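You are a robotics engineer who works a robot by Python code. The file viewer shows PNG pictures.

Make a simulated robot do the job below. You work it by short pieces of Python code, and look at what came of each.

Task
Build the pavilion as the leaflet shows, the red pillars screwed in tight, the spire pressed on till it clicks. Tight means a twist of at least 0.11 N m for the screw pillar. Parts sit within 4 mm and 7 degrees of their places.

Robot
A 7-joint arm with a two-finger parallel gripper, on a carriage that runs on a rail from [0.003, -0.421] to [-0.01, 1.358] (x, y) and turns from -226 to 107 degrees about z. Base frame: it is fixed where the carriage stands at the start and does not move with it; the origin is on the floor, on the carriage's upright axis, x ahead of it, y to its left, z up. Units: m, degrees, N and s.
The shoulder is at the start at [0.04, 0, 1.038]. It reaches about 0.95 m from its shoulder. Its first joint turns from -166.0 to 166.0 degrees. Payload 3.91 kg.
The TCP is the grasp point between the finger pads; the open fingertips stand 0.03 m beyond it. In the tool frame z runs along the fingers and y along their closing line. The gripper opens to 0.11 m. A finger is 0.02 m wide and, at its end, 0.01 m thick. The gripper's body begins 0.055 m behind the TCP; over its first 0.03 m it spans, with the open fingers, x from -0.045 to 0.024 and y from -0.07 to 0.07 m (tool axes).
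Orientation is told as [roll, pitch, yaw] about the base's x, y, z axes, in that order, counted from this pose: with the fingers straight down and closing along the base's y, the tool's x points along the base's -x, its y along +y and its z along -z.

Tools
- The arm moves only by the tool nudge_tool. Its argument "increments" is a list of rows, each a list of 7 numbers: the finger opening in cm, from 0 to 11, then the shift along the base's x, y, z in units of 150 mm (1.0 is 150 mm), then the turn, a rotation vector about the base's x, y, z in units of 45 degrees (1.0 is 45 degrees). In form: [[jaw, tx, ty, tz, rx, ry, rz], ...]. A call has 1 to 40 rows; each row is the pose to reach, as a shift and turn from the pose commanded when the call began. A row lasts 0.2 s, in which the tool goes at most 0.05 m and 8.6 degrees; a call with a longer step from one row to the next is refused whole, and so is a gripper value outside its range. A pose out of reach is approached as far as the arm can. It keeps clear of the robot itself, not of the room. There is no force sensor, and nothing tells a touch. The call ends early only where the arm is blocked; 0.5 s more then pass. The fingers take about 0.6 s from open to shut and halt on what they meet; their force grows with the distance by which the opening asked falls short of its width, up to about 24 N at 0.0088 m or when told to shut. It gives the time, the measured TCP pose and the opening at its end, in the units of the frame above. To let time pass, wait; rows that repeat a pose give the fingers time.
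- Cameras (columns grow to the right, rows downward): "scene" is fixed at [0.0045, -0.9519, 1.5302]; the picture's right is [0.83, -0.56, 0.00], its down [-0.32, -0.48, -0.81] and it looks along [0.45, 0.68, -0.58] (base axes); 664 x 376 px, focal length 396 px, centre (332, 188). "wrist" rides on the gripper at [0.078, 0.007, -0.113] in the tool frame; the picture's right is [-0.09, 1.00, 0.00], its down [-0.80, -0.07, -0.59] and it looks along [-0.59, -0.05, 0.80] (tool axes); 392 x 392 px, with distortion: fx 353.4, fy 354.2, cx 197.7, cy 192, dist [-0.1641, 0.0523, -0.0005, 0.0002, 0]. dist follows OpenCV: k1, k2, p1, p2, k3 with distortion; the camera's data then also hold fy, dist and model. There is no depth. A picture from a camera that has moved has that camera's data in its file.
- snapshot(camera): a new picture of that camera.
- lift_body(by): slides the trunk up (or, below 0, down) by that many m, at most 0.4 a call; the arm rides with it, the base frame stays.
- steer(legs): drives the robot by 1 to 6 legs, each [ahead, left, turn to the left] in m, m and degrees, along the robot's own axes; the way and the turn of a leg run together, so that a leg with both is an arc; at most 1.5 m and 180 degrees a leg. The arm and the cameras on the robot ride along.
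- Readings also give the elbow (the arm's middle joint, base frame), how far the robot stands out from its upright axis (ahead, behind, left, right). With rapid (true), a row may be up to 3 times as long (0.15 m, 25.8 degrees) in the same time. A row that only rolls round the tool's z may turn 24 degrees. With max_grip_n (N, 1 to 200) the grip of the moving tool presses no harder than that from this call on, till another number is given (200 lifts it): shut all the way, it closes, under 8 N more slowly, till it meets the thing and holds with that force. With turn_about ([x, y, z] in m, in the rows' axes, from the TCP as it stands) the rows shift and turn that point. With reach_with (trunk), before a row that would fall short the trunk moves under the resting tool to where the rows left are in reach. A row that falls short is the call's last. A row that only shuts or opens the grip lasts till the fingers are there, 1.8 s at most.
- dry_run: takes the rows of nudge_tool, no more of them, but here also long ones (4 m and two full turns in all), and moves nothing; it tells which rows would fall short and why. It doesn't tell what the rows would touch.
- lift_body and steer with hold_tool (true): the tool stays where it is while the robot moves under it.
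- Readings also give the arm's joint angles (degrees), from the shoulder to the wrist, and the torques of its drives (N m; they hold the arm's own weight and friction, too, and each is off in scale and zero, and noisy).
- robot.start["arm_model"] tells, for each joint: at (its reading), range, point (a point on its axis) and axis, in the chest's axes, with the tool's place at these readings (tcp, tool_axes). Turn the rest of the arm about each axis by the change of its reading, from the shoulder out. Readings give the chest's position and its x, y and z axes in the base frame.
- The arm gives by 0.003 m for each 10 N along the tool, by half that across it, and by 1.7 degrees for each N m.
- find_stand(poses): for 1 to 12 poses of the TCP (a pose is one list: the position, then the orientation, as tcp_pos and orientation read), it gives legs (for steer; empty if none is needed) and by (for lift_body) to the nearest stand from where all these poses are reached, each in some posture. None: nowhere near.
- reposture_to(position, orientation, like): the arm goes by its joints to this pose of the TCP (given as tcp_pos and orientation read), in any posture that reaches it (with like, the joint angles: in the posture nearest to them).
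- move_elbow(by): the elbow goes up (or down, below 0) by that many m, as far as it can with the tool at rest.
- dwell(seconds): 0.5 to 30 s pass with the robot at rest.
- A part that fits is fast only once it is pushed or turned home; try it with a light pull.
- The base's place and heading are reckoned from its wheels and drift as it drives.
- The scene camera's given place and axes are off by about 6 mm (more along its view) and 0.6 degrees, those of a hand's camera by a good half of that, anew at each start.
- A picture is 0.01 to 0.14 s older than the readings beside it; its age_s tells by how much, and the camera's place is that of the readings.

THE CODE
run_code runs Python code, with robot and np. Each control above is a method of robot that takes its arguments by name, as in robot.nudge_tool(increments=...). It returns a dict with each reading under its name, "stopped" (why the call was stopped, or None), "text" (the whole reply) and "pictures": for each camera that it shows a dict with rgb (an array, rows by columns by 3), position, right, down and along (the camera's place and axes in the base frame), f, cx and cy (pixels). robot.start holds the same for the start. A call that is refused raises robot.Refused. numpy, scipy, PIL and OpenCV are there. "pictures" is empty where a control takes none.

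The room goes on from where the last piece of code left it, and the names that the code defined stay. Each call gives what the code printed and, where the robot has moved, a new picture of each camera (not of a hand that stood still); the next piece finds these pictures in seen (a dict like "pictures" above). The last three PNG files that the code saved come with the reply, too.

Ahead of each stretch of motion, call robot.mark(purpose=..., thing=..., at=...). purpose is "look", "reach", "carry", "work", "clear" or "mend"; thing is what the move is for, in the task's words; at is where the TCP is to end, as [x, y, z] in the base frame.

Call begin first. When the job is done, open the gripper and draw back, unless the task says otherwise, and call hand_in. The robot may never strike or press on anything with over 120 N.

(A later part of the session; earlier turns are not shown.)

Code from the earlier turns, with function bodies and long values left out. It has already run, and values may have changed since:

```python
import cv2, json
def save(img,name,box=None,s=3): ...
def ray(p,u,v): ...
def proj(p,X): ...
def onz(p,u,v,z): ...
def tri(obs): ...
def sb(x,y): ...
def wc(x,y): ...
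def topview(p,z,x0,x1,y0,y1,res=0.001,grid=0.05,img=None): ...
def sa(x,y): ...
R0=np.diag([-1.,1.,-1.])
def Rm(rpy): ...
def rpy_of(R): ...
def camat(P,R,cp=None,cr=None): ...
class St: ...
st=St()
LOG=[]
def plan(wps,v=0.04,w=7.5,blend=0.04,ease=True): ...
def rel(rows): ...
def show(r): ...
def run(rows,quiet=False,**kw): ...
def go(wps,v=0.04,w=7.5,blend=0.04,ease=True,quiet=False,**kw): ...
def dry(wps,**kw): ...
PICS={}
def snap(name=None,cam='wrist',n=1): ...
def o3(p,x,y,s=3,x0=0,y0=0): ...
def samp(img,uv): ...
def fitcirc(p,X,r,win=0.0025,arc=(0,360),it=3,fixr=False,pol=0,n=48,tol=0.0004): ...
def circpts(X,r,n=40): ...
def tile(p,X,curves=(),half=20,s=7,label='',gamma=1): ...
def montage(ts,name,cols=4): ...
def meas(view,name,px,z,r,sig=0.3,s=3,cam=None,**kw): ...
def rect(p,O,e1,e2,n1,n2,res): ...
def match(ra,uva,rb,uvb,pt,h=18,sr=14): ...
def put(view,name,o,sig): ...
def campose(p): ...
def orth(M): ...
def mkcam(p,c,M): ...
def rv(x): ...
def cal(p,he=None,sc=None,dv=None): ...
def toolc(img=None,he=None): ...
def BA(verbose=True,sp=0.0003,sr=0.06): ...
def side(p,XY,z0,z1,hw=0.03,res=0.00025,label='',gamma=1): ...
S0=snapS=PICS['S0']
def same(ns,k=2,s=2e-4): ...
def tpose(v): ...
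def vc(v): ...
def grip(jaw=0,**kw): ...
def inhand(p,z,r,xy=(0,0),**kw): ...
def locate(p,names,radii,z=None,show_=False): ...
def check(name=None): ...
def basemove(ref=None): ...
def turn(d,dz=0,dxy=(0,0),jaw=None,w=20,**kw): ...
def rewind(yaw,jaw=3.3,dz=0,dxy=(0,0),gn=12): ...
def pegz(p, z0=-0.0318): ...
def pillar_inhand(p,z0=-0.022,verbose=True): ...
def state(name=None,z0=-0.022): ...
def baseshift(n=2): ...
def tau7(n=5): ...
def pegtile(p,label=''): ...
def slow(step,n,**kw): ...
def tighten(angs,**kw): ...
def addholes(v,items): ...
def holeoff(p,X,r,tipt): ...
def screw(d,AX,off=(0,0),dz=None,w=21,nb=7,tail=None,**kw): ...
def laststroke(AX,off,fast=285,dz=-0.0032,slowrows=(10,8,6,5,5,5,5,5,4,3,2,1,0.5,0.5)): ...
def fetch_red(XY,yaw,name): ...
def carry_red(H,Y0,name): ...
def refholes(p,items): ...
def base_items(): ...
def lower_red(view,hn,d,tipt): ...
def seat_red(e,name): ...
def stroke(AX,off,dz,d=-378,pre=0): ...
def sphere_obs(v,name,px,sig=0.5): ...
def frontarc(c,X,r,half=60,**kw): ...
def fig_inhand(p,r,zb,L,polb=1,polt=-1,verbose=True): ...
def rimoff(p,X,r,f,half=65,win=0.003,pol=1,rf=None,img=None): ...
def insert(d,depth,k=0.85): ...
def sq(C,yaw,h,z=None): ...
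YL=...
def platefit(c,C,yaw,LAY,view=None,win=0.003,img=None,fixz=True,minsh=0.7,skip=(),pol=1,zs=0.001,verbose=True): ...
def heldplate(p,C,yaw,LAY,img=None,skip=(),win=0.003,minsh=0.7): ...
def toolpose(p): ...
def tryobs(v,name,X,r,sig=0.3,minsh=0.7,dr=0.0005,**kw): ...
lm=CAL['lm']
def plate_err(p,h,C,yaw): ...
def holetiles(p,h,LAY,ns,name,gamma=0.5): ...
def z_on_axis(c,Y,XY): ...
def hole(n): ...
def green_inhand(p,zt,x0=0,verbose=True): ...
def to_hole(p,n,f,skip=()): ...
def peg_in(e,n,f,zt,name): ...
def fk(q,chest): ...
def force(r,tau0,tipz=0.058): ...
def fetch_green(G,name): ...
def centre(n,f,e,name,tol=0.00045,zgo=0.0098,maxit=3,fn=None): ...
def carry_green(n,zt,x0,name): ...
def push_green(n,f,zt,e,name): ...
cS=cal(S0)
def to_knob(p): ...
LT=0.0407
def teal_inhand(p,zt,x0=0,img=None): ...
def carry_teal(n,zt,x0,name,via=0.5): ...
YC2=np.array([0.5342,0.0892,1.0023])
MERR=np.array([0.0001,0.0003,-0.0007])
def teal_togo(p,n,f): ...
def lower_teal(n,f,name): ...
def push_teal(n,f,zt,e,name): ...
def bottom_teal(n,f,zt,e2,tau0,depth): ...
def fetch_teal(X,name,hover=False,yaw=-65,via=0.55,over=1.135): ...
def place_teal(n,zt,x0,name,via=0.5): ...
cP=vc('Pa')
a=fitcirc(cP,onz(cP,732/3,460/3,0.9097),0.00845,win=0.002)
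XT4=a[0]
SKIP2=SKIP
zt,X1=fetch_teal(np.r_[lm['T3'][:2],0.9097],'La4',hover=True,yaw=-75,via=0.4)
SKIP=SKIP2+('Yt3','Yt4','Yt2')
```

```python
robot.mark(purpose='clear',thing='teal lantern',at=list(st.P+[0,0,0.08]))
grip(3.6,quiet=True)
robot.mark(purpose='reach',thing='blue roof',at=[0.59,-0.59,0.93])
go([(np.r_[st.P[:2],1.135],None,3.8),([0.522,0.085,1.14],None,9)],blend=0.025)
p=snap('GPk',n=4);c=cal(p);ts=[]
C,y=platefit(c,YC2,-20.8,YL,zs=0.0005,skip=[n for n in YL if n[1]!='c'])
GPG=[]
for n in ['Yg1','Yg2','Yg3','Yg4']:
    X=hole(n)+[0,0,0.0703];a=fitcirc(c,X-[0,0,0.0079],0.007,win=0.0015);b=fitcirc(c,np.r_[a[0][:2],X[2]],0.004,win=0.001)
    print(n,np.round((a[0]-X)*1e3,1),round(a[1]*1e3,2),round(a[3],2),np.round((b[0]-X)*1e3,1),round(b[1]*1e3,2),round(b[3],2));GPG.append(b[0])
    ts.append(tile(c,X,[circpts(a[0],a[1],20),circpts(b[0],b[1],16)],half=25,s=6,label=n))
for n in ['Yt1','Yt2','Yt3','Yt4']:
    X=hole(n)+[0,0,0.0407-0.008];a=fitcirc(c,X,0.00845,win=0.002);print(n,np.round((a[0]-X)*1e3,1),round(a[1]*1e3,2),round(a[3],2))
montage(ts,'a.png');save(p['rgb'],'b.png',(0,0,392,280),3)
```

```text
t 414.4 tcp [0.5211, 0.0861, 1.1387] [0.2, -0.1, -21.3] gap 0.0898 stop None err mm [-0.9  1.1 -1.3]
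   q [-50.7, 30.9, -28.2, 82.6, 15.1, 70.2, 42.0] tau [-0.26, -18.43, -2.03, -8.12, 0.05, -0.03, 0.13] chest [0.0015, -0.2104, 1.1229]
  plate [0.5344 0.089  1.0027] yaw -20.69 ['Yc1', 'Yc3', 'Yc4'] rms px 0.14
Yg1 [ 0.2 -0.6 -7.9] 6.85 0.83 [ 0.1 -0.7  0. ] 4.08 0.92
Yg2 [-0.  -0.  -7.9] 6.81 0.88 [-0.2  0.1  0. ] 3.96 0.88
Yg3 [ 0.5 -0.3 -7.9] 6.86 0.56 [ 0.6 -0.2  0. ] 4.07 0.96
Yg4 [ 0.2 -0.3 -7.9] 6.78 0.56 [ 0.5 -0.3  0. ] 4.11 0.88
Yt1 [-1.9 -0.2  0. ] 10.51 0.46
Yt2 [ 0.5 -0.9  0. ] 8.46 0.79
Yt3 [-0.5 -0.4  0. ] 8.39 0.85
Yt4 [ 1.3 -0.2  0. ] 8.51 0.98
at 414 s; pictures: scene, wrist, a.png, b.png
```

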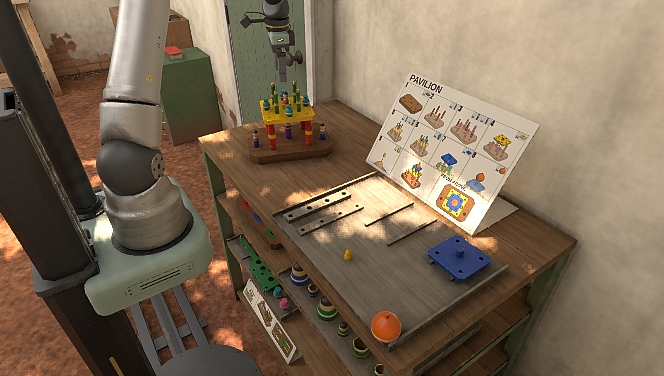

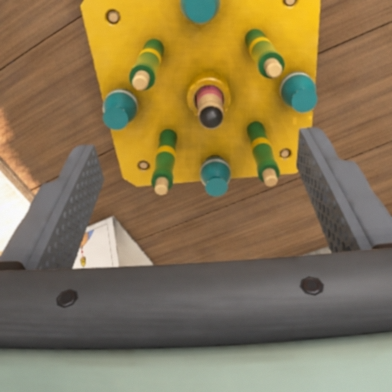

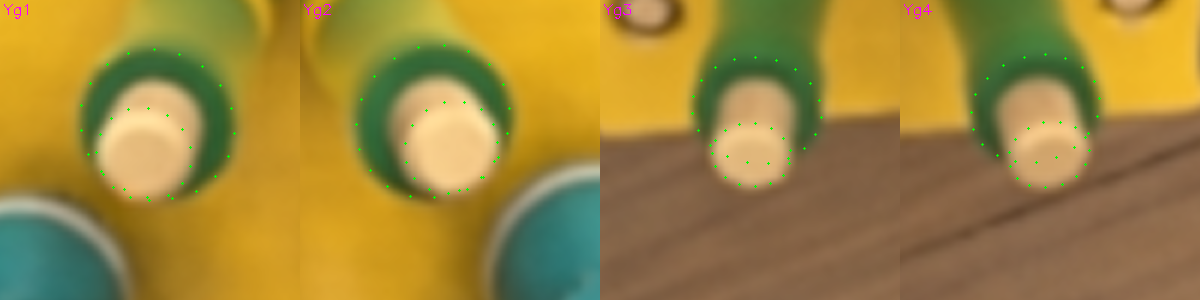

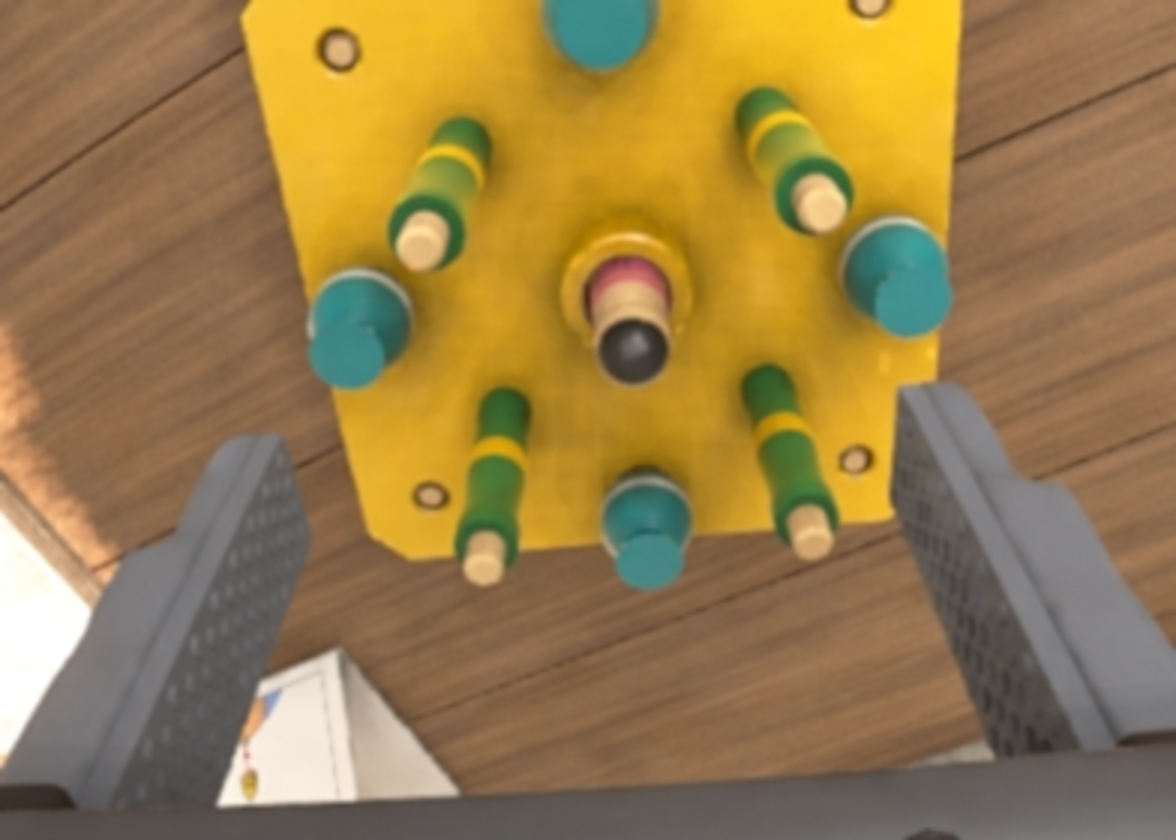

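```python
GC=np.mean(GPG,0)+np.array([-0.0001,0.0001,0]);print(GC)
Xb,rs_=tri([(cP,58/3-.5,460/3-.5),(cS,*sb(922,665)[1:])]);print(Xb,rs_)
hs=np.array([onz(cS,*sb(*q)[1:],Xb[2]) for q in [(922,665),(828,591),(910,544),(1004,613)]]);print(hs,hs.mean(0))
print('knob top',tri([(cP,108/3-.5,642/3-.5),(cS,*sb(921,577)[1:])]))
BC=hs.mean(0)
go([([0.56,-0.2,1.12],[0,0,-8],6),(np.r_[BC[:2],1.04],[0,0,0],4.5),(np.r_[BC[:2],0.975],None,4.0)],blend=0.05)
BL={'B1':(-.034,-.034,.0046),'B2':(-.034,.034,.0046),'B3':(.034,-.034,.0046),'B4':(.034,.034,.0046)}
p=snap('Ba',n=3);c=cal(p)
B1,by1=platefit(c,BC,0.5,BL,'Ba',img='a.png',zs=0.003,win=0.004,minsh=0.6)
montage([side(cal(S0),B1,0.86,0.93,hw=0.03),side(c,B1,0.86,0.93,hw=0.03),side(cP,B1,0.86,0.93,hw=0.03)],'b.png')
```

```text
[0.5343 0.089  1.0726]
[ 0.5572 -0.6258  0.8899] [6.739647700532242e-05, 6.739647700557278e-05]
[[ 0.5571 -0.6258  0.8899]
 [ 0.5561 -0.5586  0.8899]
 [ 0.6238 -0.5585  0.8899]
 [ 0.6245 -0.6254  0.8899]] [ 0.5904 -0.5921  0.8899]
knob top (array([ 0.5894, -0.592 ,  0.9101]), [0.0001849764121052665, 0.00018497641210538627])
t 419.1 tcp [0.5904, -0.5937, 0.9739] [0.4, 0.2, -0.4] gap 0.0405 stop None err mm [ 0.  -1.6 -1.1]
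   q [22.4, 57.2, -25.6, 62.5, 23.6, 65.4, -47.0] tau [-0.41, -25.64, -2.55, -7.1, 0.07, -0.08, 0.19] chest [0.0016, -0.2105, 1.1226]
  plate [ 0.5927 -0.5911  0.8879] yaw 0.33 ['B1', 'B2', 'B3'] rms px 0.12
at 419 s; pictures: scene, wrist, a.png, b.png
```

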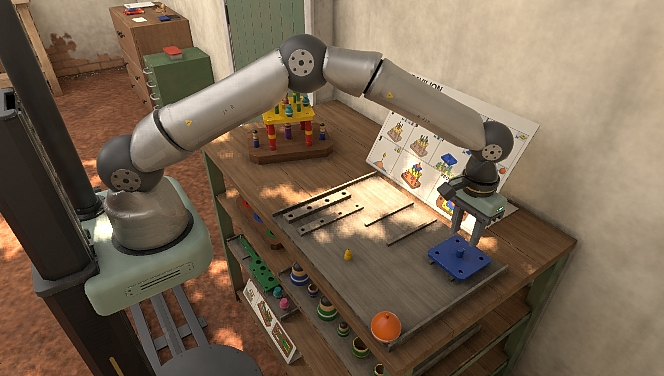

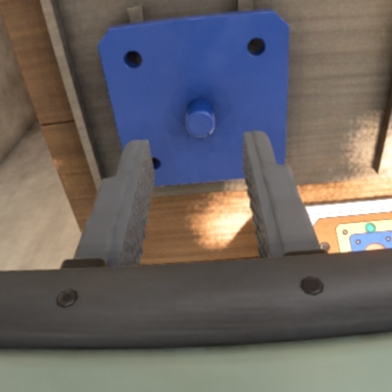

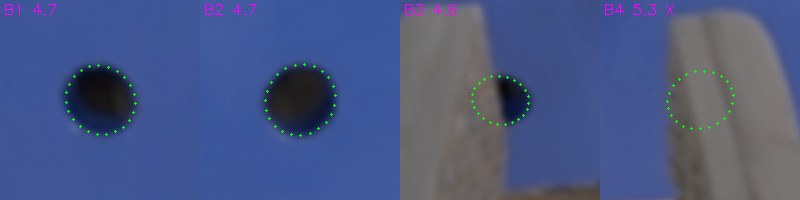

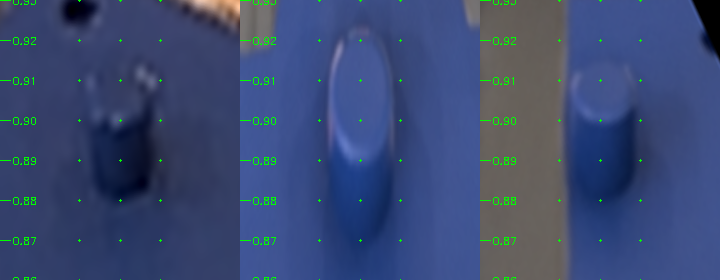

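```python
go([([B1[0]-0.0003,B1[1]-0.0002,0.9208],[0,0,0.5],3.2)],v=0.025)
p=snap('Bb',n=3);c=cal(p)
B2,by2=platefit(c,B1,by1,BL,'Bb',zs=0.002,skip=('B3','B4'),minsh=0.6);P,R=p['_tp'];x=R.T@(B2-P);print(x)
assert np.abs(x[:2]).max()<0.003 and 0.0295<x[2]<0.036
grip(0,max_grip_n=200)
p=snap('Bc',n=3);h0=heldplate(p,[-x[0],0,-x[2]],0,BL,skip=('B3','B4'),img='a.png',minsh=0.6)
```

```text
t 420.6 tcp [0.5919, -0.5923, 0.9204] [0.2, 0.2, 0.1] gap 0.0326 stop None err mm [-0.5 -1.  -0.4]
   q [22.2, 61.9, -25.6, 62.6, 26.0, 61.0, -48.5] tau [-0.35, -25.01, -2.76, -7.37, 0.07, 0.08, 0.12] chest [0.0025, -0.2101, 1.1243]
  plate [ 0.5924 -0.5906  0.8876] yaw 0.45 ['B1', 'B2'] rms px 0.00
[-0.0004  0.0014  0.0328]
t 421.5 tcp [0.592, -0.5922, 0.9204] [0.3, 0.2, 0.1] gap 0.0149 stop None err mm [-0.4 -0.9 -0.4]
   q [22.2, 62.0, -25.6, 62.6, 26.0, 61.0, -48.5] tau [0.07, -25.14, -2.55, -7.62, 0.11, 0.01, 0.12] chest [0.0025, -0.2102, 1.1243]
  plate [ 0.0003 -0.     -0.0328] yaw 0.44 ['B1', 'B2'] rms px 0.01
  held [  0.26  -0.01 -32.8 ] rot deg [-0.    0.01  0.45] sd [0.15 0.14 0.58] [0.99 0.88 0.36]
at 422 s; pictures: scene, wrist, a.png
```

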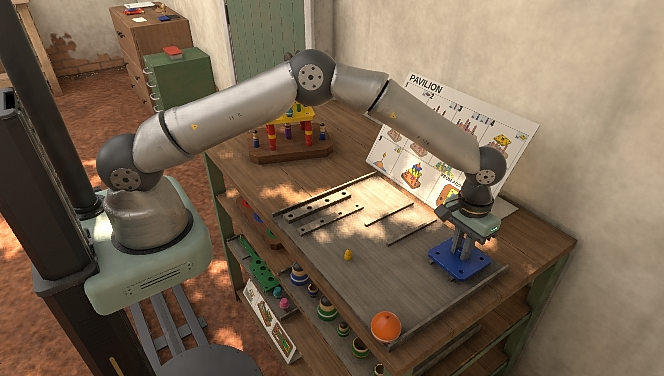

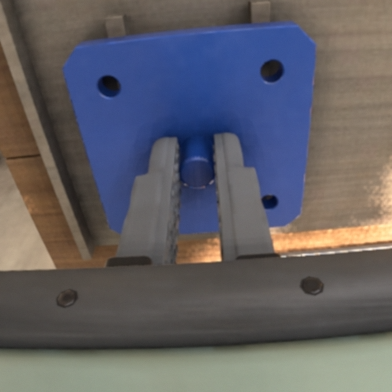

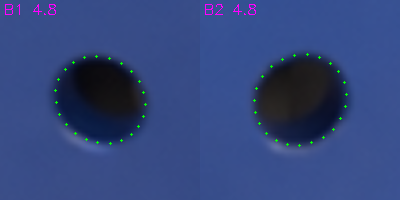

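```python
GYAW=-20.8;Y0=GYAW-0.45+0.15
Tg=np.r_[GC[:2]-(Rm([0,0,Y0])@R0.T@h0[0])[:2]-MERR[:2],1.128]
robot.mark(purpose='carry',thing='blue roof',at=[Tg[0],Tg[1],1.105])
go([(st.P+[0,0,0.11],None,None),([0.555,-0.2,1.16],[0,0,-12],None),(np.r_[Tg[:2],1.16],[0,0,Y0],None),(Tg,None,None)],blend=0.035,v=0.036)
p=snap('Bd',n=3);h1=heldplate(p,h0[0],h0[1],BL,skip=('B3',),img='a.png',minsh=0.6)
e,ey=plate_err(p,h1,GC,GYAW)
def yellow_ref(p):
    c=cal(p);C,y=platefit(c,YC2,-20.8,YL,zs=0.0005,skip=[n for n in YL if n[1]!='c']);return C-YC2
try: print(yellow_ref(p))
except Exception as ex: print('no ref')
```

```text
t 427.2 tcp [0.5356, 0.0894, 1.1297] [0.3, 0.2, -21.0] gap 0.0149 stop None err mm [1.6 0.6 1.7]
   q [-49.5, 33.4, -28.1, 80.4, 16.3, 70.0, 40.9] tau [-0.37, -20.29, -1.49, -7.99, 0.12, -0.06, 0.12] chest [0.002, -0.2115, 1.1235]
  plate [ 0.0001  0.     -0.0321] yaw 0.20 ['B1', 'B2', 'B4'] rms px 0.53
  held [  0.02  -0.03 -32.44] rot deg [2.01 0.98 0.6 ] sd [0.14 0.08 0.28] [0.59 0.38 0.16]
  plate at [0.5353 0.0896 1.0967] to go mm [-1.  -0.6] yaw to go -0.01 tcp [1.6 0.6 1.7] cam [1.2 0.9 0.3]
no ref
at 427 s; pictures: scene, wrist, a.png
```

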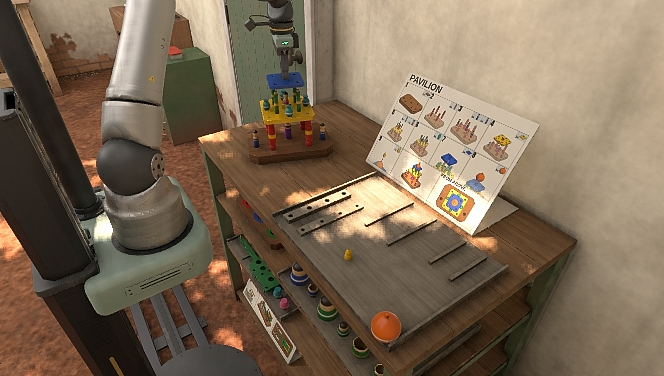

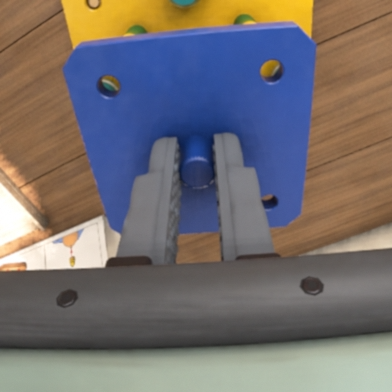

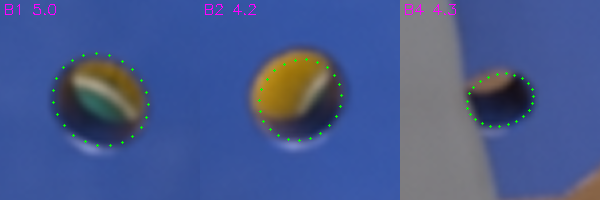

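```python
go([(np.r_[Tg[:2],1.1168],st.rpy+[0,0,-0.1],None)],v=0.005)
p=snap('Be',n=4);e,ey=plate_err(p,h0,GC,GYAW)
c=cal(p);P,R=p['_tp'];ts=[]
for n,X in zip(['B1','B2','B3','B4'],GPG):
    if n=='B3': continue
    C,u,v=sq(h0[0],h0[1],0);Hh=P+R@R0.T@(C+BL[n][0]*u+BL[n][1]*v)
    ts.append(tile(c,Hh,[circpts(X,0.004,16)],half=18,s=10,gamma=0.7,label=n));ts.append(tile(c,Hh,half=18,s=10,gamma=0.7))
montage(ts,'a.png',2)
a=PICS['Bc']['rgb'].astype(float);b=p['rgb'].astype(float)
for img in (a,b):
    m=(img[...,2]-img[...,0])/(img.sum(2)+30);print([round(float(np.sum(m[0:60,x]>0.08)),1) for x in (100,180,260)],[int(np.sum(m[y,40:120]>0.08)) for y in (90,150)])
```

```text
t 428.7 tcp [0.534, 0.0886, 1.1165] [0.0, 0.3, -21.4] gap 0.0149 stop None err mm [ 0.  -0.2 -0.3]
   q [-49.6, 34.0, -27.9, 81.4, 16.4, 68.8, 41.1] tau [0.03, -19.43, -1.77, -8.39, 0.28, -0.05, 0.09] chest [0.0019, -0.2117, 1.1235]
  plate at [0.5339 0.0886 1.0834] to go mm [0.4 0.4] yaw to go 0.13 tcp [ 0.  -0.2 -0.3] cam [-0.5 -0.  -1.2]
[21.0, 30.0, 37.0] [52, 35]
[19.0, 39.0, 34.0] [42, 34]
at 429 s; pictures: scene, wrist, a.png
```

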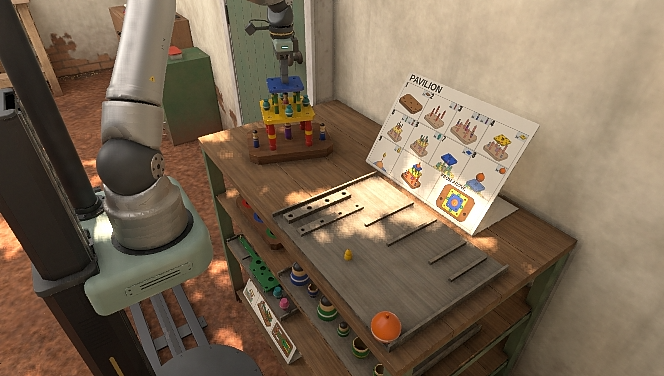

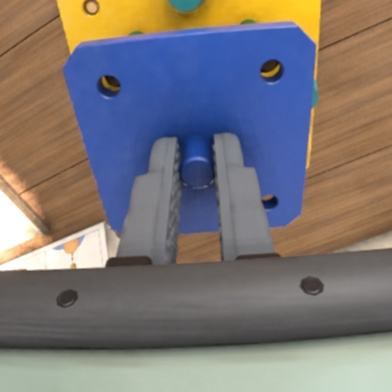

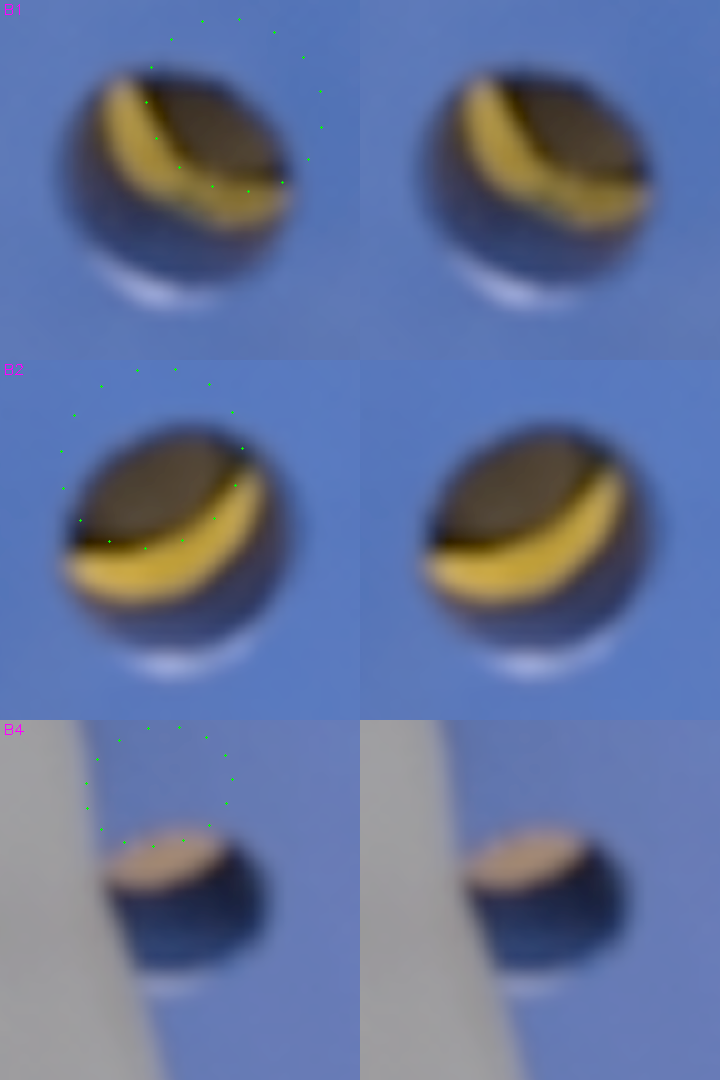

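```python
tau0=np.mean([l[2]['joint torques'] for l in LOG[-2:]],0)
P0=st.P.copy()
r=go([(P0+[0.0002,0.0002,-0.001],None,None),(P0+[0.0002,0.0002,-0.0065],None,None)],v=0.002,ease=False,blend=0.0003);F=force(r,tau0,0.04)[0];print(F)
p=snap('Bf',n=3);e,ey=plate_err(p,h0,GC,GYAW)
holetiles(p,h0,BL,['B1','B2','B4'],'a.png',0.7)
```

```text
t 429.6 tcp [0.5336, 0.0887, 1.1098] [0.0, 0.3, -21.4] gap 0.0149 stop None err mm [-0.6 -0.3 -0.5]
   q [-49.6, 34.2, -27.8, 82.3, 16.6, 67.7, 41.0] tau [-0.07, -19.76, -1.81, -8.16, 0.22, -0.1, 0.08] chest [0.0019, -0.2116, 1.1235]
[-0.1879 -0.0489  0.179 ]
  plate at [0.5338 0.0885 1.0769] to go mm [0.5 0.5] yaw to go 0.14 tcp [-0.6 -0.3 -0.5] cam [-0.8 -0.6 -1. ]
at 430 s; pictures: scene, wrist, a.png
```

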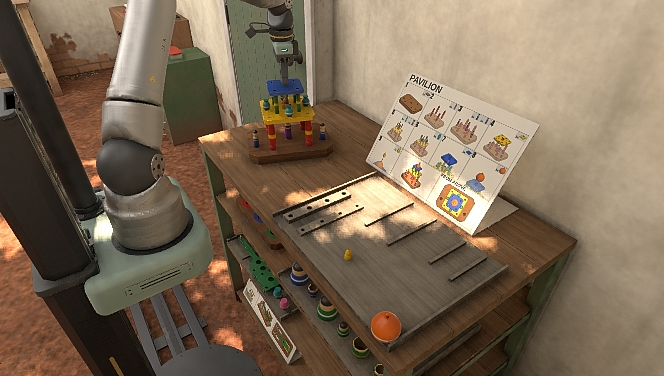

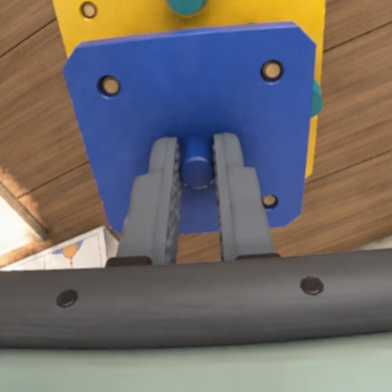

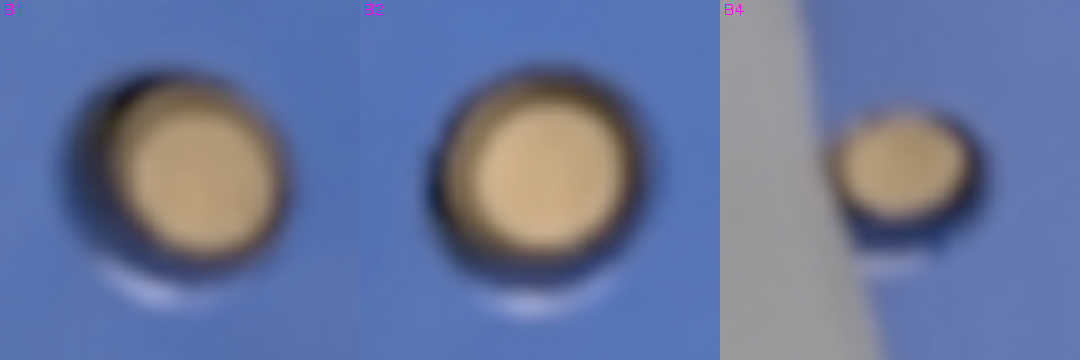

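```python
r=go([(st.P+[0.0002,0.0002,-0.005],None,None)],v=0.003);F=force(r,tau0,0.04)[0];print(F)
p=snap('Bg',n=3);e,ey=plate_err(p,h0,GC,GYAW)
holetiles(p,h0,BL,['B1','B2','B4'],'a.png',0.7)
# the dome, from the pictures so far
ts=[]
for v in ['La4h','La4','W0']:
    c=vc(v);X=np.array([0.332,-0.642,0.9]);print(v,proj(c,X))
s=snap(None,'scene',n=6);cs=cal(s)
montage([tile(cal(PICS['La4h']),X,half=70,s=4),tile(cal(PICS['La4']),X,half=70,s=4),cv2.resize(tile(cs,X,half=24,s=12),(560,560))],'b.png')
```

```text
t 430.5 tcp [0.5356, 0.0884, 1.1081] [0.1, 0.3, -21.4] gap 0.0149 stop None err mm [ 1.2 -0.8  2.8]
   q [-49.4, 34.4, -27.6, 82.3, 16.7, 67.4, 40.8] tau [-0.6, -17.21, -1.98, -7.02, 0.06, -0.15, 0.14] chest [0.0017, -0.2117, 1.1236]
[-0.5075  0.2566  4.2579]
  plate at [0.5349 0.0889 1.0746] to go mm [-0.6  0.1] yaw to go 0.13 tcp [ 1.2 -0.8  2.8] cam [-0.5  0.1  2. ]
La4h [[188.9414 224.5075]]
La4 [[189.616  280.9639]]
W0 [[ 59.1809 193.3416]]
at 431 s; pictures: scene, wrist, a.png, b.png
```

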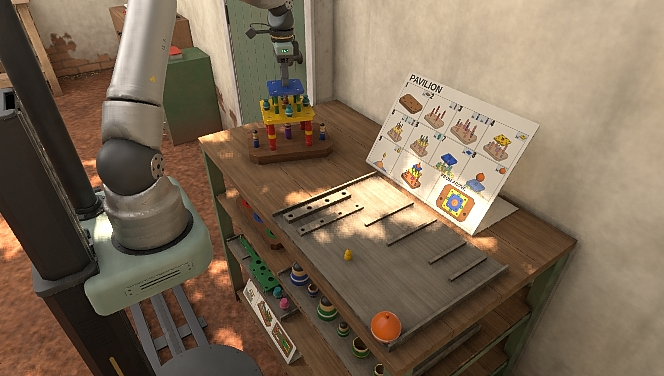

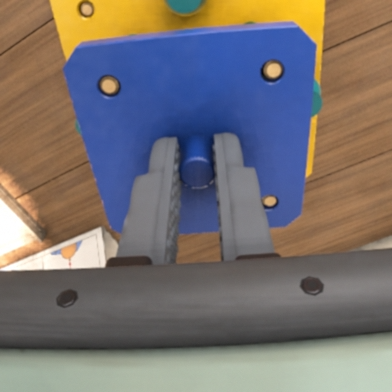

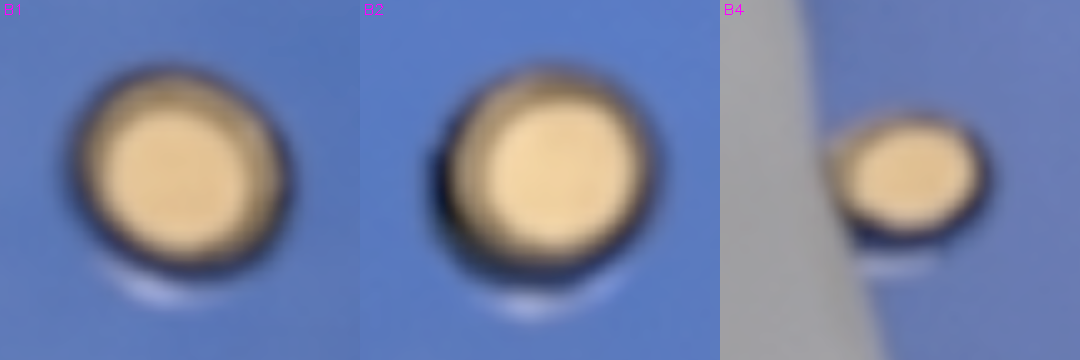

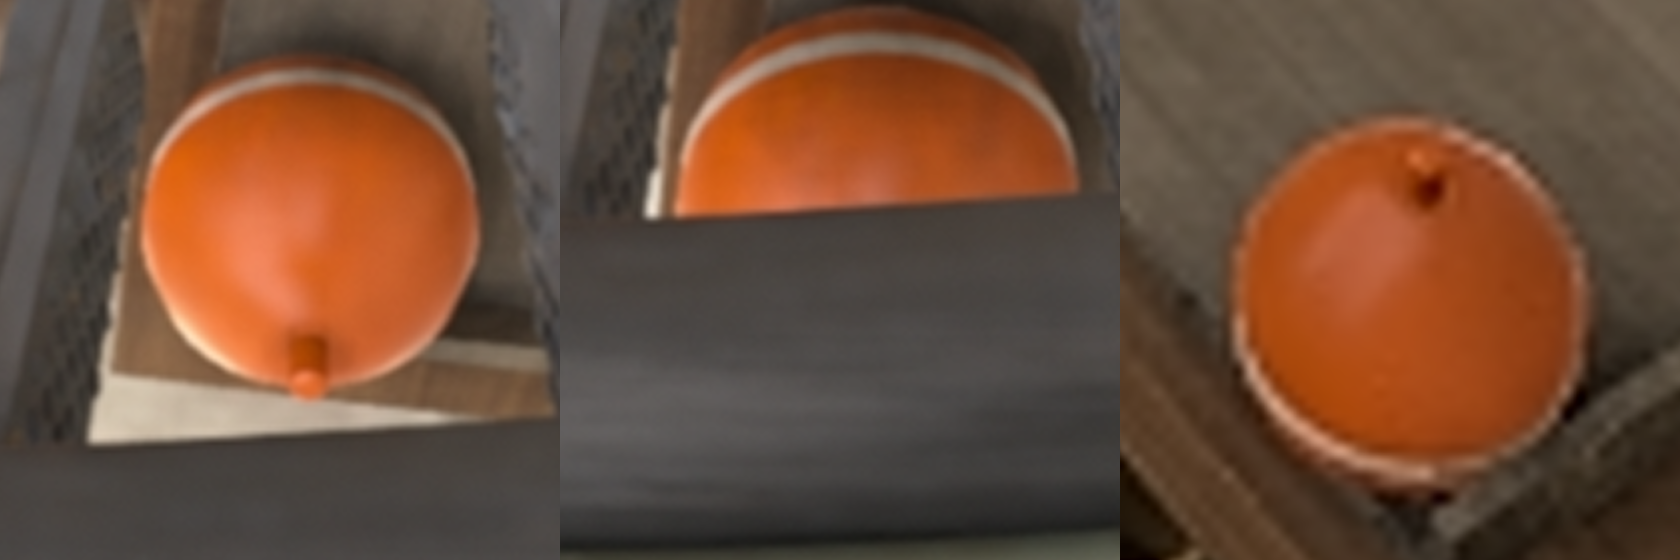

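```python
c1=cal(PICS['La4h']);u1,v1=proj(c1,X)[0];u2,v2=proj(cs,X)[0]
def t1(x,y): return (c1,u1+(x-280)/4,v1+(y-280)/4)
def t2(x,y): return (cs,u2+(x-1120-280)/(560/48),v2+(y-280)/(560/48))
pin,rr=tri([t1(308,384),t2(1419,161)]);print('pin tip',pin,rr)
print('pin foot',z_on_axis(c1,onz(*t1(308,345),0.92),pin))
for z in (0.882,0.886,0.89,0.894):
    a=fitcirc(c1,np.r_[pin[:2],z],0.0275,win=0.003,arc=(0,210));b=fitcirc(cs,np.r_[pin[:2],z],0.0275,win=0.003);print(z,a,b)
montage([side(c1,pin,0.85,0.95,hw=0.04,res=0.0002),side(cs,pin,0.85,0.95,hw=0.04,res=0.0002)],'a.png')
```

```text
pin tip [ 0.3359 -0.6394  0.9247] [0.0004314909754139376, 0.00043149097541401055]
pin foot [ 0.3363 -0.6394  0.9168]
0.882 (array([ 0.3365, -0.6407,  0.882 ]), np.float64(0.02855224791925472), 0.00010177905444567299, np.float64(0.8541666666666666)) (array([ 0.3379, -0.6384,  0.882 ]), np.float64(0.029027102812490137), 0.0001529946039697364, np.float64(0.4583333333333333))
0.886 (array([ 0.336 , -0.6375,  0.886 ]), np.float64(0.027952092968649932), 9.986295776471462e-05, np.float64(0.8541666666666666)) (array([ 0.3359, -0.6403,  0.886 ]), np.float64(0.02888510602108336), 0.00013948590695600526, np.float64(0.4375))
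0.89 (array([ 0.3361, -0.6379,  0.89  ]), np.float64(0.028279216223379942), 0.00018630633268401078, np.float64(0.6875)) (array([ 0.3367, -0.6402,  0.89  ]), np.float64(0.029580716675971234), 0.00017390988042488456, np.float64(0.3125))
0.894 (array([ 0.3356, -0.6347,  0.894 ]), np.float64(0.027680316951667634), 0.0002140606616059297, np.float64(0.7708333333333334)) (array([ 0.3356, -0.6409,  0.894 ]), np.float64(0.028785060662033766), 0.00016732328046169462, np.float64(0.25))
at 431 s; pictures: a.png
```

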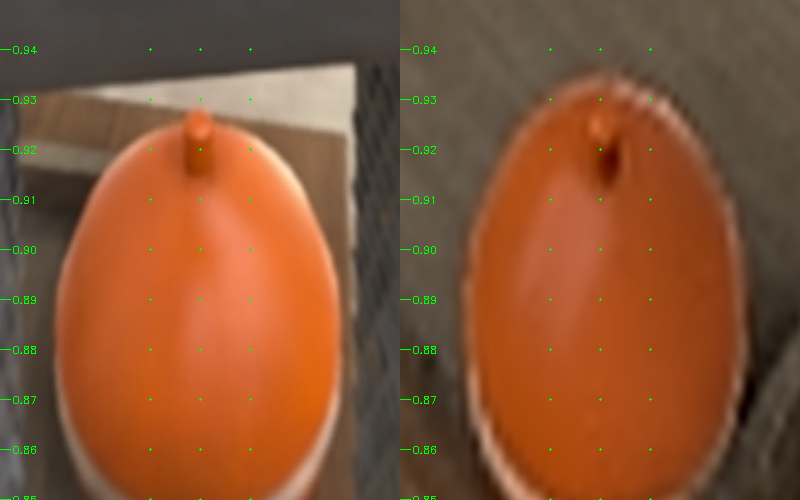

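```python
robot.mark(purpose='clear',thing='blue roof',at=list(st.P+[0,0,0.05]))
grip(3.2,quiet=True)
p=snap('Bh',n=3)
def roof_ref(p,C0=None,verbose=True,names=('B1','B2','B3','B4')):
    c=cal(p);out=[]
    for n,X in zip(['B1','B2','B3','B4'],GPG):
        X=X+[0,0,0.0004]
        if n not in names: continue
        uv=proj(c,X)[0]
        if not(8<uv[0]<384 and 8<uv[1]<245): continue
        Y,r,_,sh=fitcirc(c,X,0.004,win=0.003,pol=-1);Y,r,_,sh=fitcirc(c,Y,0.004,win=0.001,pol=-1)
        if verbose: print('   ',n,np.round((Y-X)*1e3,2),round(r*1e3,2),round(sh,2))
        if sh>0.7 and abs(r-0.0038)<0.0006: out.append(Y-X)
    return np.mean(out,0) if out else None
print(roof_ref(p))
c=cal(p);k=fitcirc(c,np.r_[GC[:2],1.094],0.0077,win=0.002);print(k)
DM=np.array([0.336,-0.6392,0.885])
T=np.r_[DM[:2],0.904]
robot.mark(purpose='reach',thing='orange dome',at=list(T))
go([(st.P+[0,0,0.05],None,3.4),([0.46,-0.18,1.14],[0,0,-48],6),(np.r_[T[:2],1.03],[0,0,-88],7.6),(np.r_[T[:2],0.965],[0,0,-90],7.6)],blend=0.03)
p=snap('Da',n=3);c=cal(p)
a=fitcirc(c,np.r_[DM[:2],0.9245],0.0028,win=0.002);print(a)
montage([tile(c,DM+[0,0,0.01],[circpts(DM,0.0285),circpts(a[0],a[1],12)],half=70,s=5)],'a.png')
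```

```text
B1 [ 0.16 -0.33  0.  ] 3.72 0.73
    B2 [ 0.59 -0.73  0.  ] 3.66 0.75
    B3 [-0.31  0.95  0.  ] 3.86 0.56
    B4 [ 0.51 -0.82  0.  ] 4.37 0.83
[ 0.0004 -0.0006  0.    ]
(array([0.535 , 0.0879, 1.094 ]), np.float64(0.008001311398794462), 9.929098877734469e-05, np.float64(0.8125))
t 436.4 tcp [0.3368, -0.6406, 0.9614] [0.1, 0.4, -89.8] gap 0.0756 stop None err mm [ 0.8 -1.4 -3.6]
   q [23.8, 44.2, -43.8, 102.1, 39.1, 50.4, 4.0] tau [0.3, -19.35, -4.08, -5.31, 0.15, -0.14, 0.08] chest [0.0028, -0.2111, 1.1227]
(array([ 0.336 , -0.6396,  0.9245]), np.float64(0.0026214290927550456), 0.00016094087297897374, np.float64(0.8958333333333334))
at 436 s; pictures: scene, wrist, a.png
```

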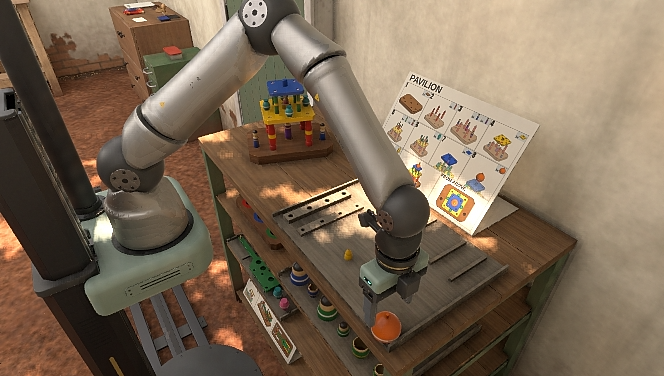

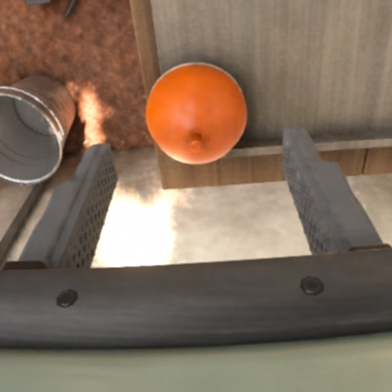

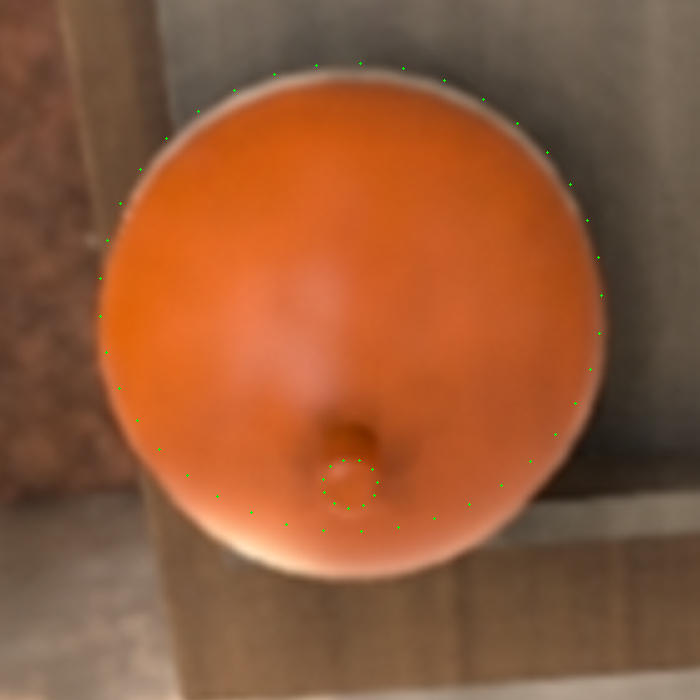

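```python
go([([0.3361,-0.6393,0.9052],None,7.2)],v=0.025)
p=snap('Db',n=3);c=cal(p);P,R=p['_tp']
a=fitcirc(c,np.array([0.3362,-0.6396,0.9245]),0.0028,win=0.002);print(a,R.T@(a[0]-P),P)
x=R.T@(a[0]-P);assert np.abs(x[:2]).max()<0.0035
grip(0,max_grip_n=20)
pg=snap('Dg',n=3);ct=toolc(pg);a2=fitcirc(ct,[x[0],0,x[2]],0.0028,win=0.0015);print(a2)
zb=P[2]-0.869
montage([tile(c,DM+[0,0,0.015],[circpts(np.r_[a[0][:2],0.887],0.0285),circpts(a[0],a[1],12)],half=90,s=4),tile(ct,[0,0,0.005],[circpts(a2[0],a2[1],12)],half=90,s=4)],'a.png')
```

```text
t 437.7 tcp [0.3359, -0.6399, 0.9038] [0.0, 0.4, -90.1] gap 0.0734 stop None err mm [-0.2 -0.6 -1.4]
   q [27.0, 49.3, -39.0, 102.6, 43.3, 44.5, 1.2] tau [-0.33, -20.15, -4.44, -4.86, 0.18, -0.07, 0.09] chest [0.0029, -0.2112, 1.1227]
(array([ 0.3363, -0.6396,  0.9245]), np.float64(0.0028470349231561744), 0.00012273256109367992, np.float64(1.0)) [-0.0004  0.0001 -0.0213] [ 0.3362 -0.6391  0.9032]
t 438.8 tcp [0.3358, -0.6399, 0.9038] [0.0, 0.4, -90.1] gap 0.0543 stop None err mm [-0.3 -0.6 -1.4]
   q [27.0, 49.3, -39.0, 102.7, 43.3, 44.5, 1.2] tau [0.4, -19.94, -3.82, -5.17, 0.18, -0.06, 0.06] chest [0.0028, -0.2111, 1.1227]
(array([-0.0005,  0.    , -0.0213]), np.float64(0.0028696008512602072), 0.0001306380037880444, np.float64(0.9583333333333334))
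at 439 s; pictures: scene, wrist, a.png
```

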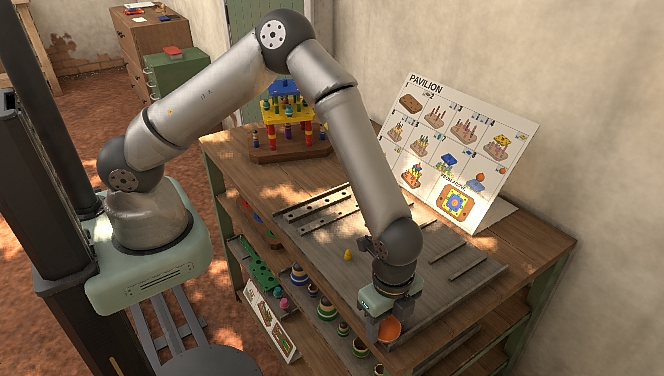

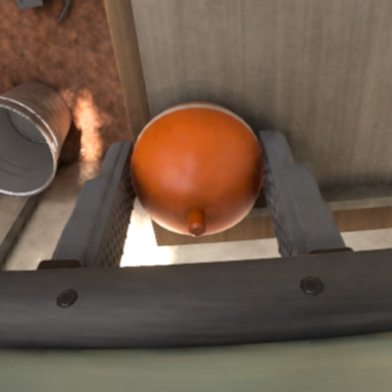

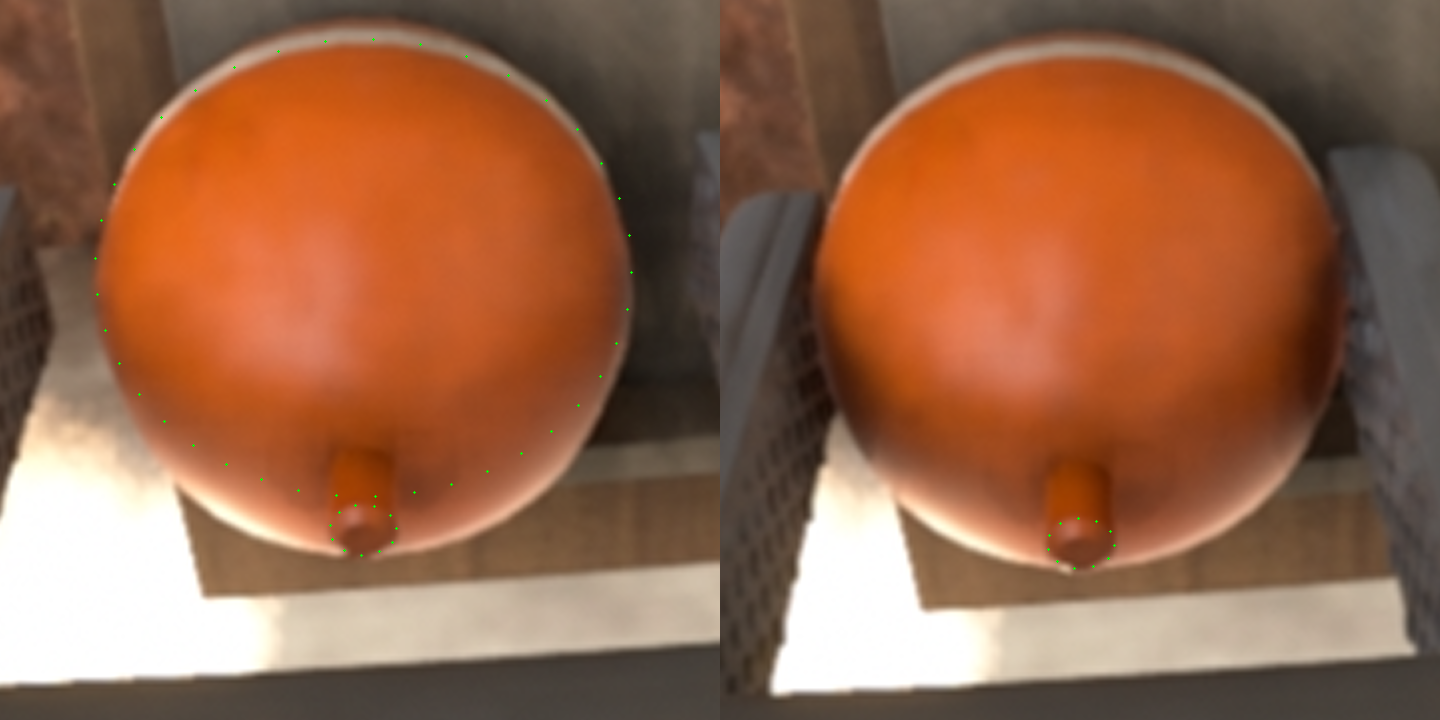

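```python
fd=np.array([-0.0005,0,zb]);Y0=-21
KN=np.array([0.5345,0.0886,1.0945])
Tg=KN+[0,0,0.012]-Rm([0,0,Y0])@fd-MERR
robot.mark(purpose='carry',thing='orange dome',at=list(Tg-[0,0,0.031]))
go([(st.P+[0,0,0.11],None,None),([0.46,-0.18,1.175],[0,0,-35],None),(np.r_[Tg[:2],1.175],[0,0,Y0],None),(Tg,None,None)],blend=0.035,v=0.038)
p=snap('Dh',n=3);print(fitcirc(toolc(p),a2[0],0.0028,win=0.0015))
REF0=roof_ref(PICS['Bh'],verbose=False,names=('B1','B2'));KN0=k[0].copy();KN0[2]=1.0945;print(REF0,KN0)
def dome_togo(p):
    d=roof_ref(p,names=('B1','B2'));P,R=p['_tp'];e=KN0+(d-REF0)-(P+R@fd);print('  to go',np.round(e*1e3,1));return e
e=dome_togo(p)
s=snap(None,'scene',n=4);save(s['rgb'],'a.png',(255,50,325,125),12)
```

```text
t 444.5 tcp [0.5339, 0.0894, 1.1387] [0.2, 0.2, -21.3] gap 0.0543 stop None err mm [-0.   0.9 -2.7]
   q [-49.8, 32.7, -28.3, 79.7, 16.1, 71.6, 41.4] tau [-0.55, -20.22, -2.11, -8.09, 0.02, -0.03, 0.13] chest [0.0028, -0.2111, 1.1231]
(array([-0.0006,  0.    , -0.0213]), np.float64(0.002941537882300352), 0.00012536750899788313, np.float64(0.8541666666666666))
[ 0.0004 -0.0005  0.    ] [0.535  0.0879 1.0945]
    B1 [ 0.2  -0.33  0.  ] 3.72 0.83
    B2 [1.61 0.03 0.  ] 3.03 1.0
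  to go [  1.4  -1.6 -10.9]
at 444 s; pictures: scene, wrist, a.png
```

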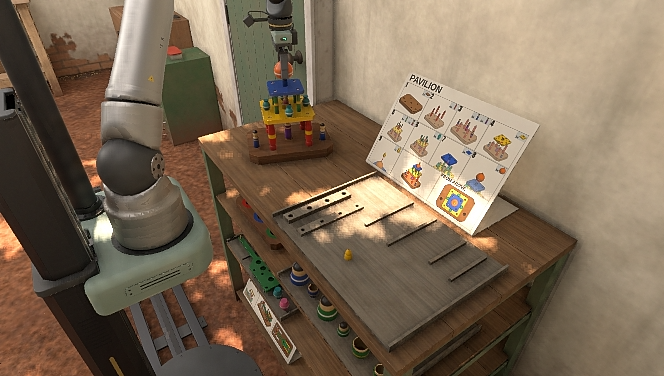

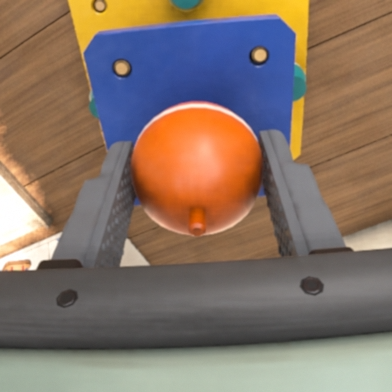

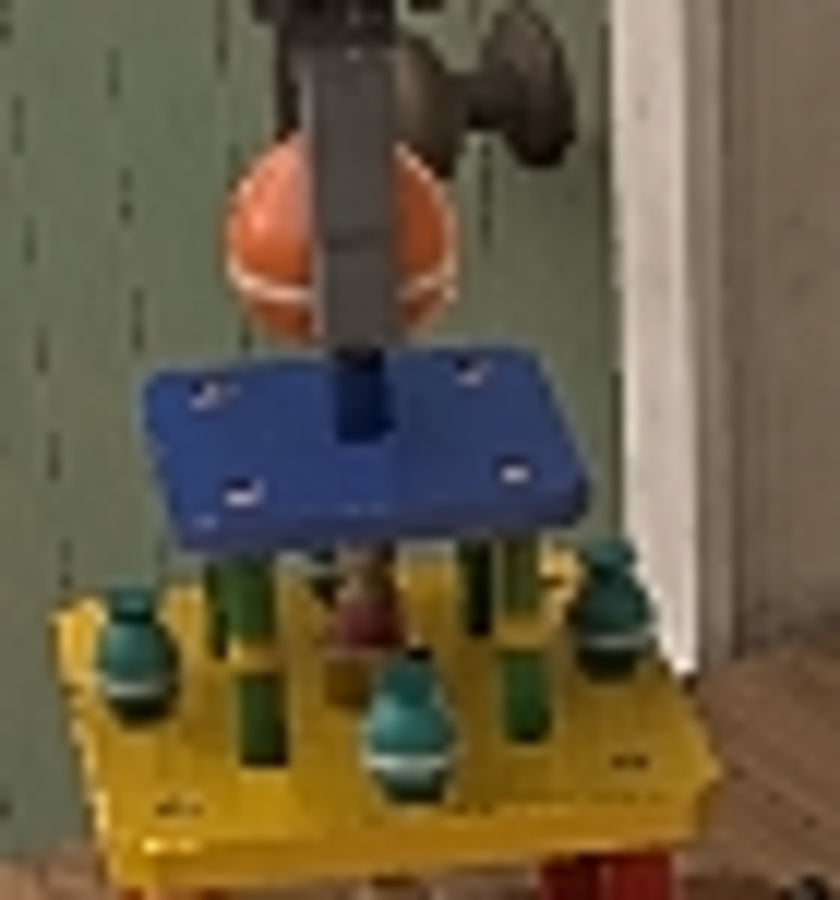

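```python
def roof_ref2(p,verbose=True):
    # photometric shift of the roof's two near pegs against the picture taken at the roof's release
    c=cal(p);c0=cal(PICS['Bh']);out=[]
    for X in GPG[:2]:
        O=np.r_[X[:2],1.0745]+np.array([-0.010,-0.010,0])
        a,_=rect(c0,O,np.array([1.,0,0]),np.array([0,1.,0]),101,101,0.0002);b,_=rect(c,O,np.array([1.,0,0]),np.array([0,1.,0]),101,101,0.0002)
        ga=cv2.cvtColor(a,cv2.COLOR_RGB2GRAY).astype(np.float32)[20:81,20:81];gb=cv2.cvtColor(b,cv2.COLOR_RGB2GRAY).astype(np.float32)
        m=cv2.matchTemplate(gb,ga,cv2.TM_CCOEFF_NORMED);j,i=np.unravel_index(m.argmax(),m.shape)
        out.append([(i-20)*0.0002,(j-20)*0.0002,0])
        if verbose: print('    shift',np.round(np.array(out[-1])*1e3,1),round(float(m.max()),2))
    return np.mean(out,0)
def dome_togo(p):
    d=roof_ref2(p);P,R=p['_tp'];e=KN0+d-(P+R@fd);print('  to go',np.round(e*1e3,1));return e
e=dome_togo(p);P,R=p['_tp']
tgt=P+e+[0,0,0.003];tgt[:2]=0.5*tgt[:2]+0.5*(st.P+e)[:2]
go([(tgt-MERR*[0.5,0.5,1],None,None)],v=0.004)
p=snap('Di',n=3);e=dome_togo(p)
```

```text
shift [0.4 0.  0. ] 0.99
    shift [0.6 0.2 0. ] 0.99
  to go [  2.1  -1.7 -10.9]
t 445.7 tcp [0.5351, 0.0875, 1.1314] [0.2, 0.2, -21.3] gap 0.0543 stop None err mm [-0.4  0.2 -1. ]
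   q [-49.4, 33.2, -28.1, 80.3, 16.3, 70.5, 40.9] tau [-0.01, -19.78, -1.95, -7.77, 0.14, -0.17, 0.08] chest [0.0028, -0.2112, 1.123]
    shift [-0.6  0.8  0. ] 0.99
    shift [-0.4  1.   0. ] 0.99
  to go [-0.4  0.8 -2.4]
at 446 s; pictures: scene, wrist
```

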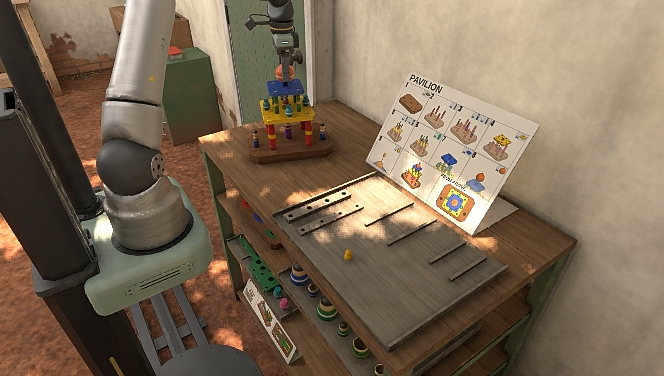

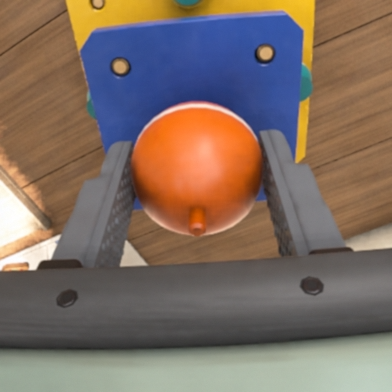

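```python
tau0=np.mean([l[2]['joint torques'] for l in LOG[-2:]],0)
P0=st.P.copy()
r=go([(P0+[-0.0002,0.0005,-0.001],None,None),(P0+[-0.0002,0.0005,-0.006],None,None)],v=0.002,ease=False,blend=0.0003);F=force(r,tau0,0.034)[0];print(F)
p=snap('Dj',n=3);e=dome_togo(p);print(fitcirc(toolc(p),a2[0],0.0028,win=0.0015))
```

```text
t 447.0 tcp [0.5349, 0.085, 1.1266] [0.2, 0.2, -21.3] gap 0.0543 stop None err mm [-0.4 -2.8  0.2]
   q [-49.3, 33.4, -28.0, 80.9, 16.4, 69.8, 40.7] tau [0.1, -18.82, -1.61, -8.62, 0.17, 0.03, 0.11] chest [0.0028, -0.2112, 1.123]
[ 0.3495 -0.1656  0.4515]
    shift [ 1.4 -1.8  0. ] 0.99
    shift [ 1.2 -1.8  0. ] 0.97
  to go [ 0.8 -0.4  2.8]
(array([-0.0006, -0.    , -0.0213]), np.float64(0.0029018628077077846), 0.00011739039769799355, np.float64(0.8958333333333334))
at 447 s; pictures: scene, wrist
```

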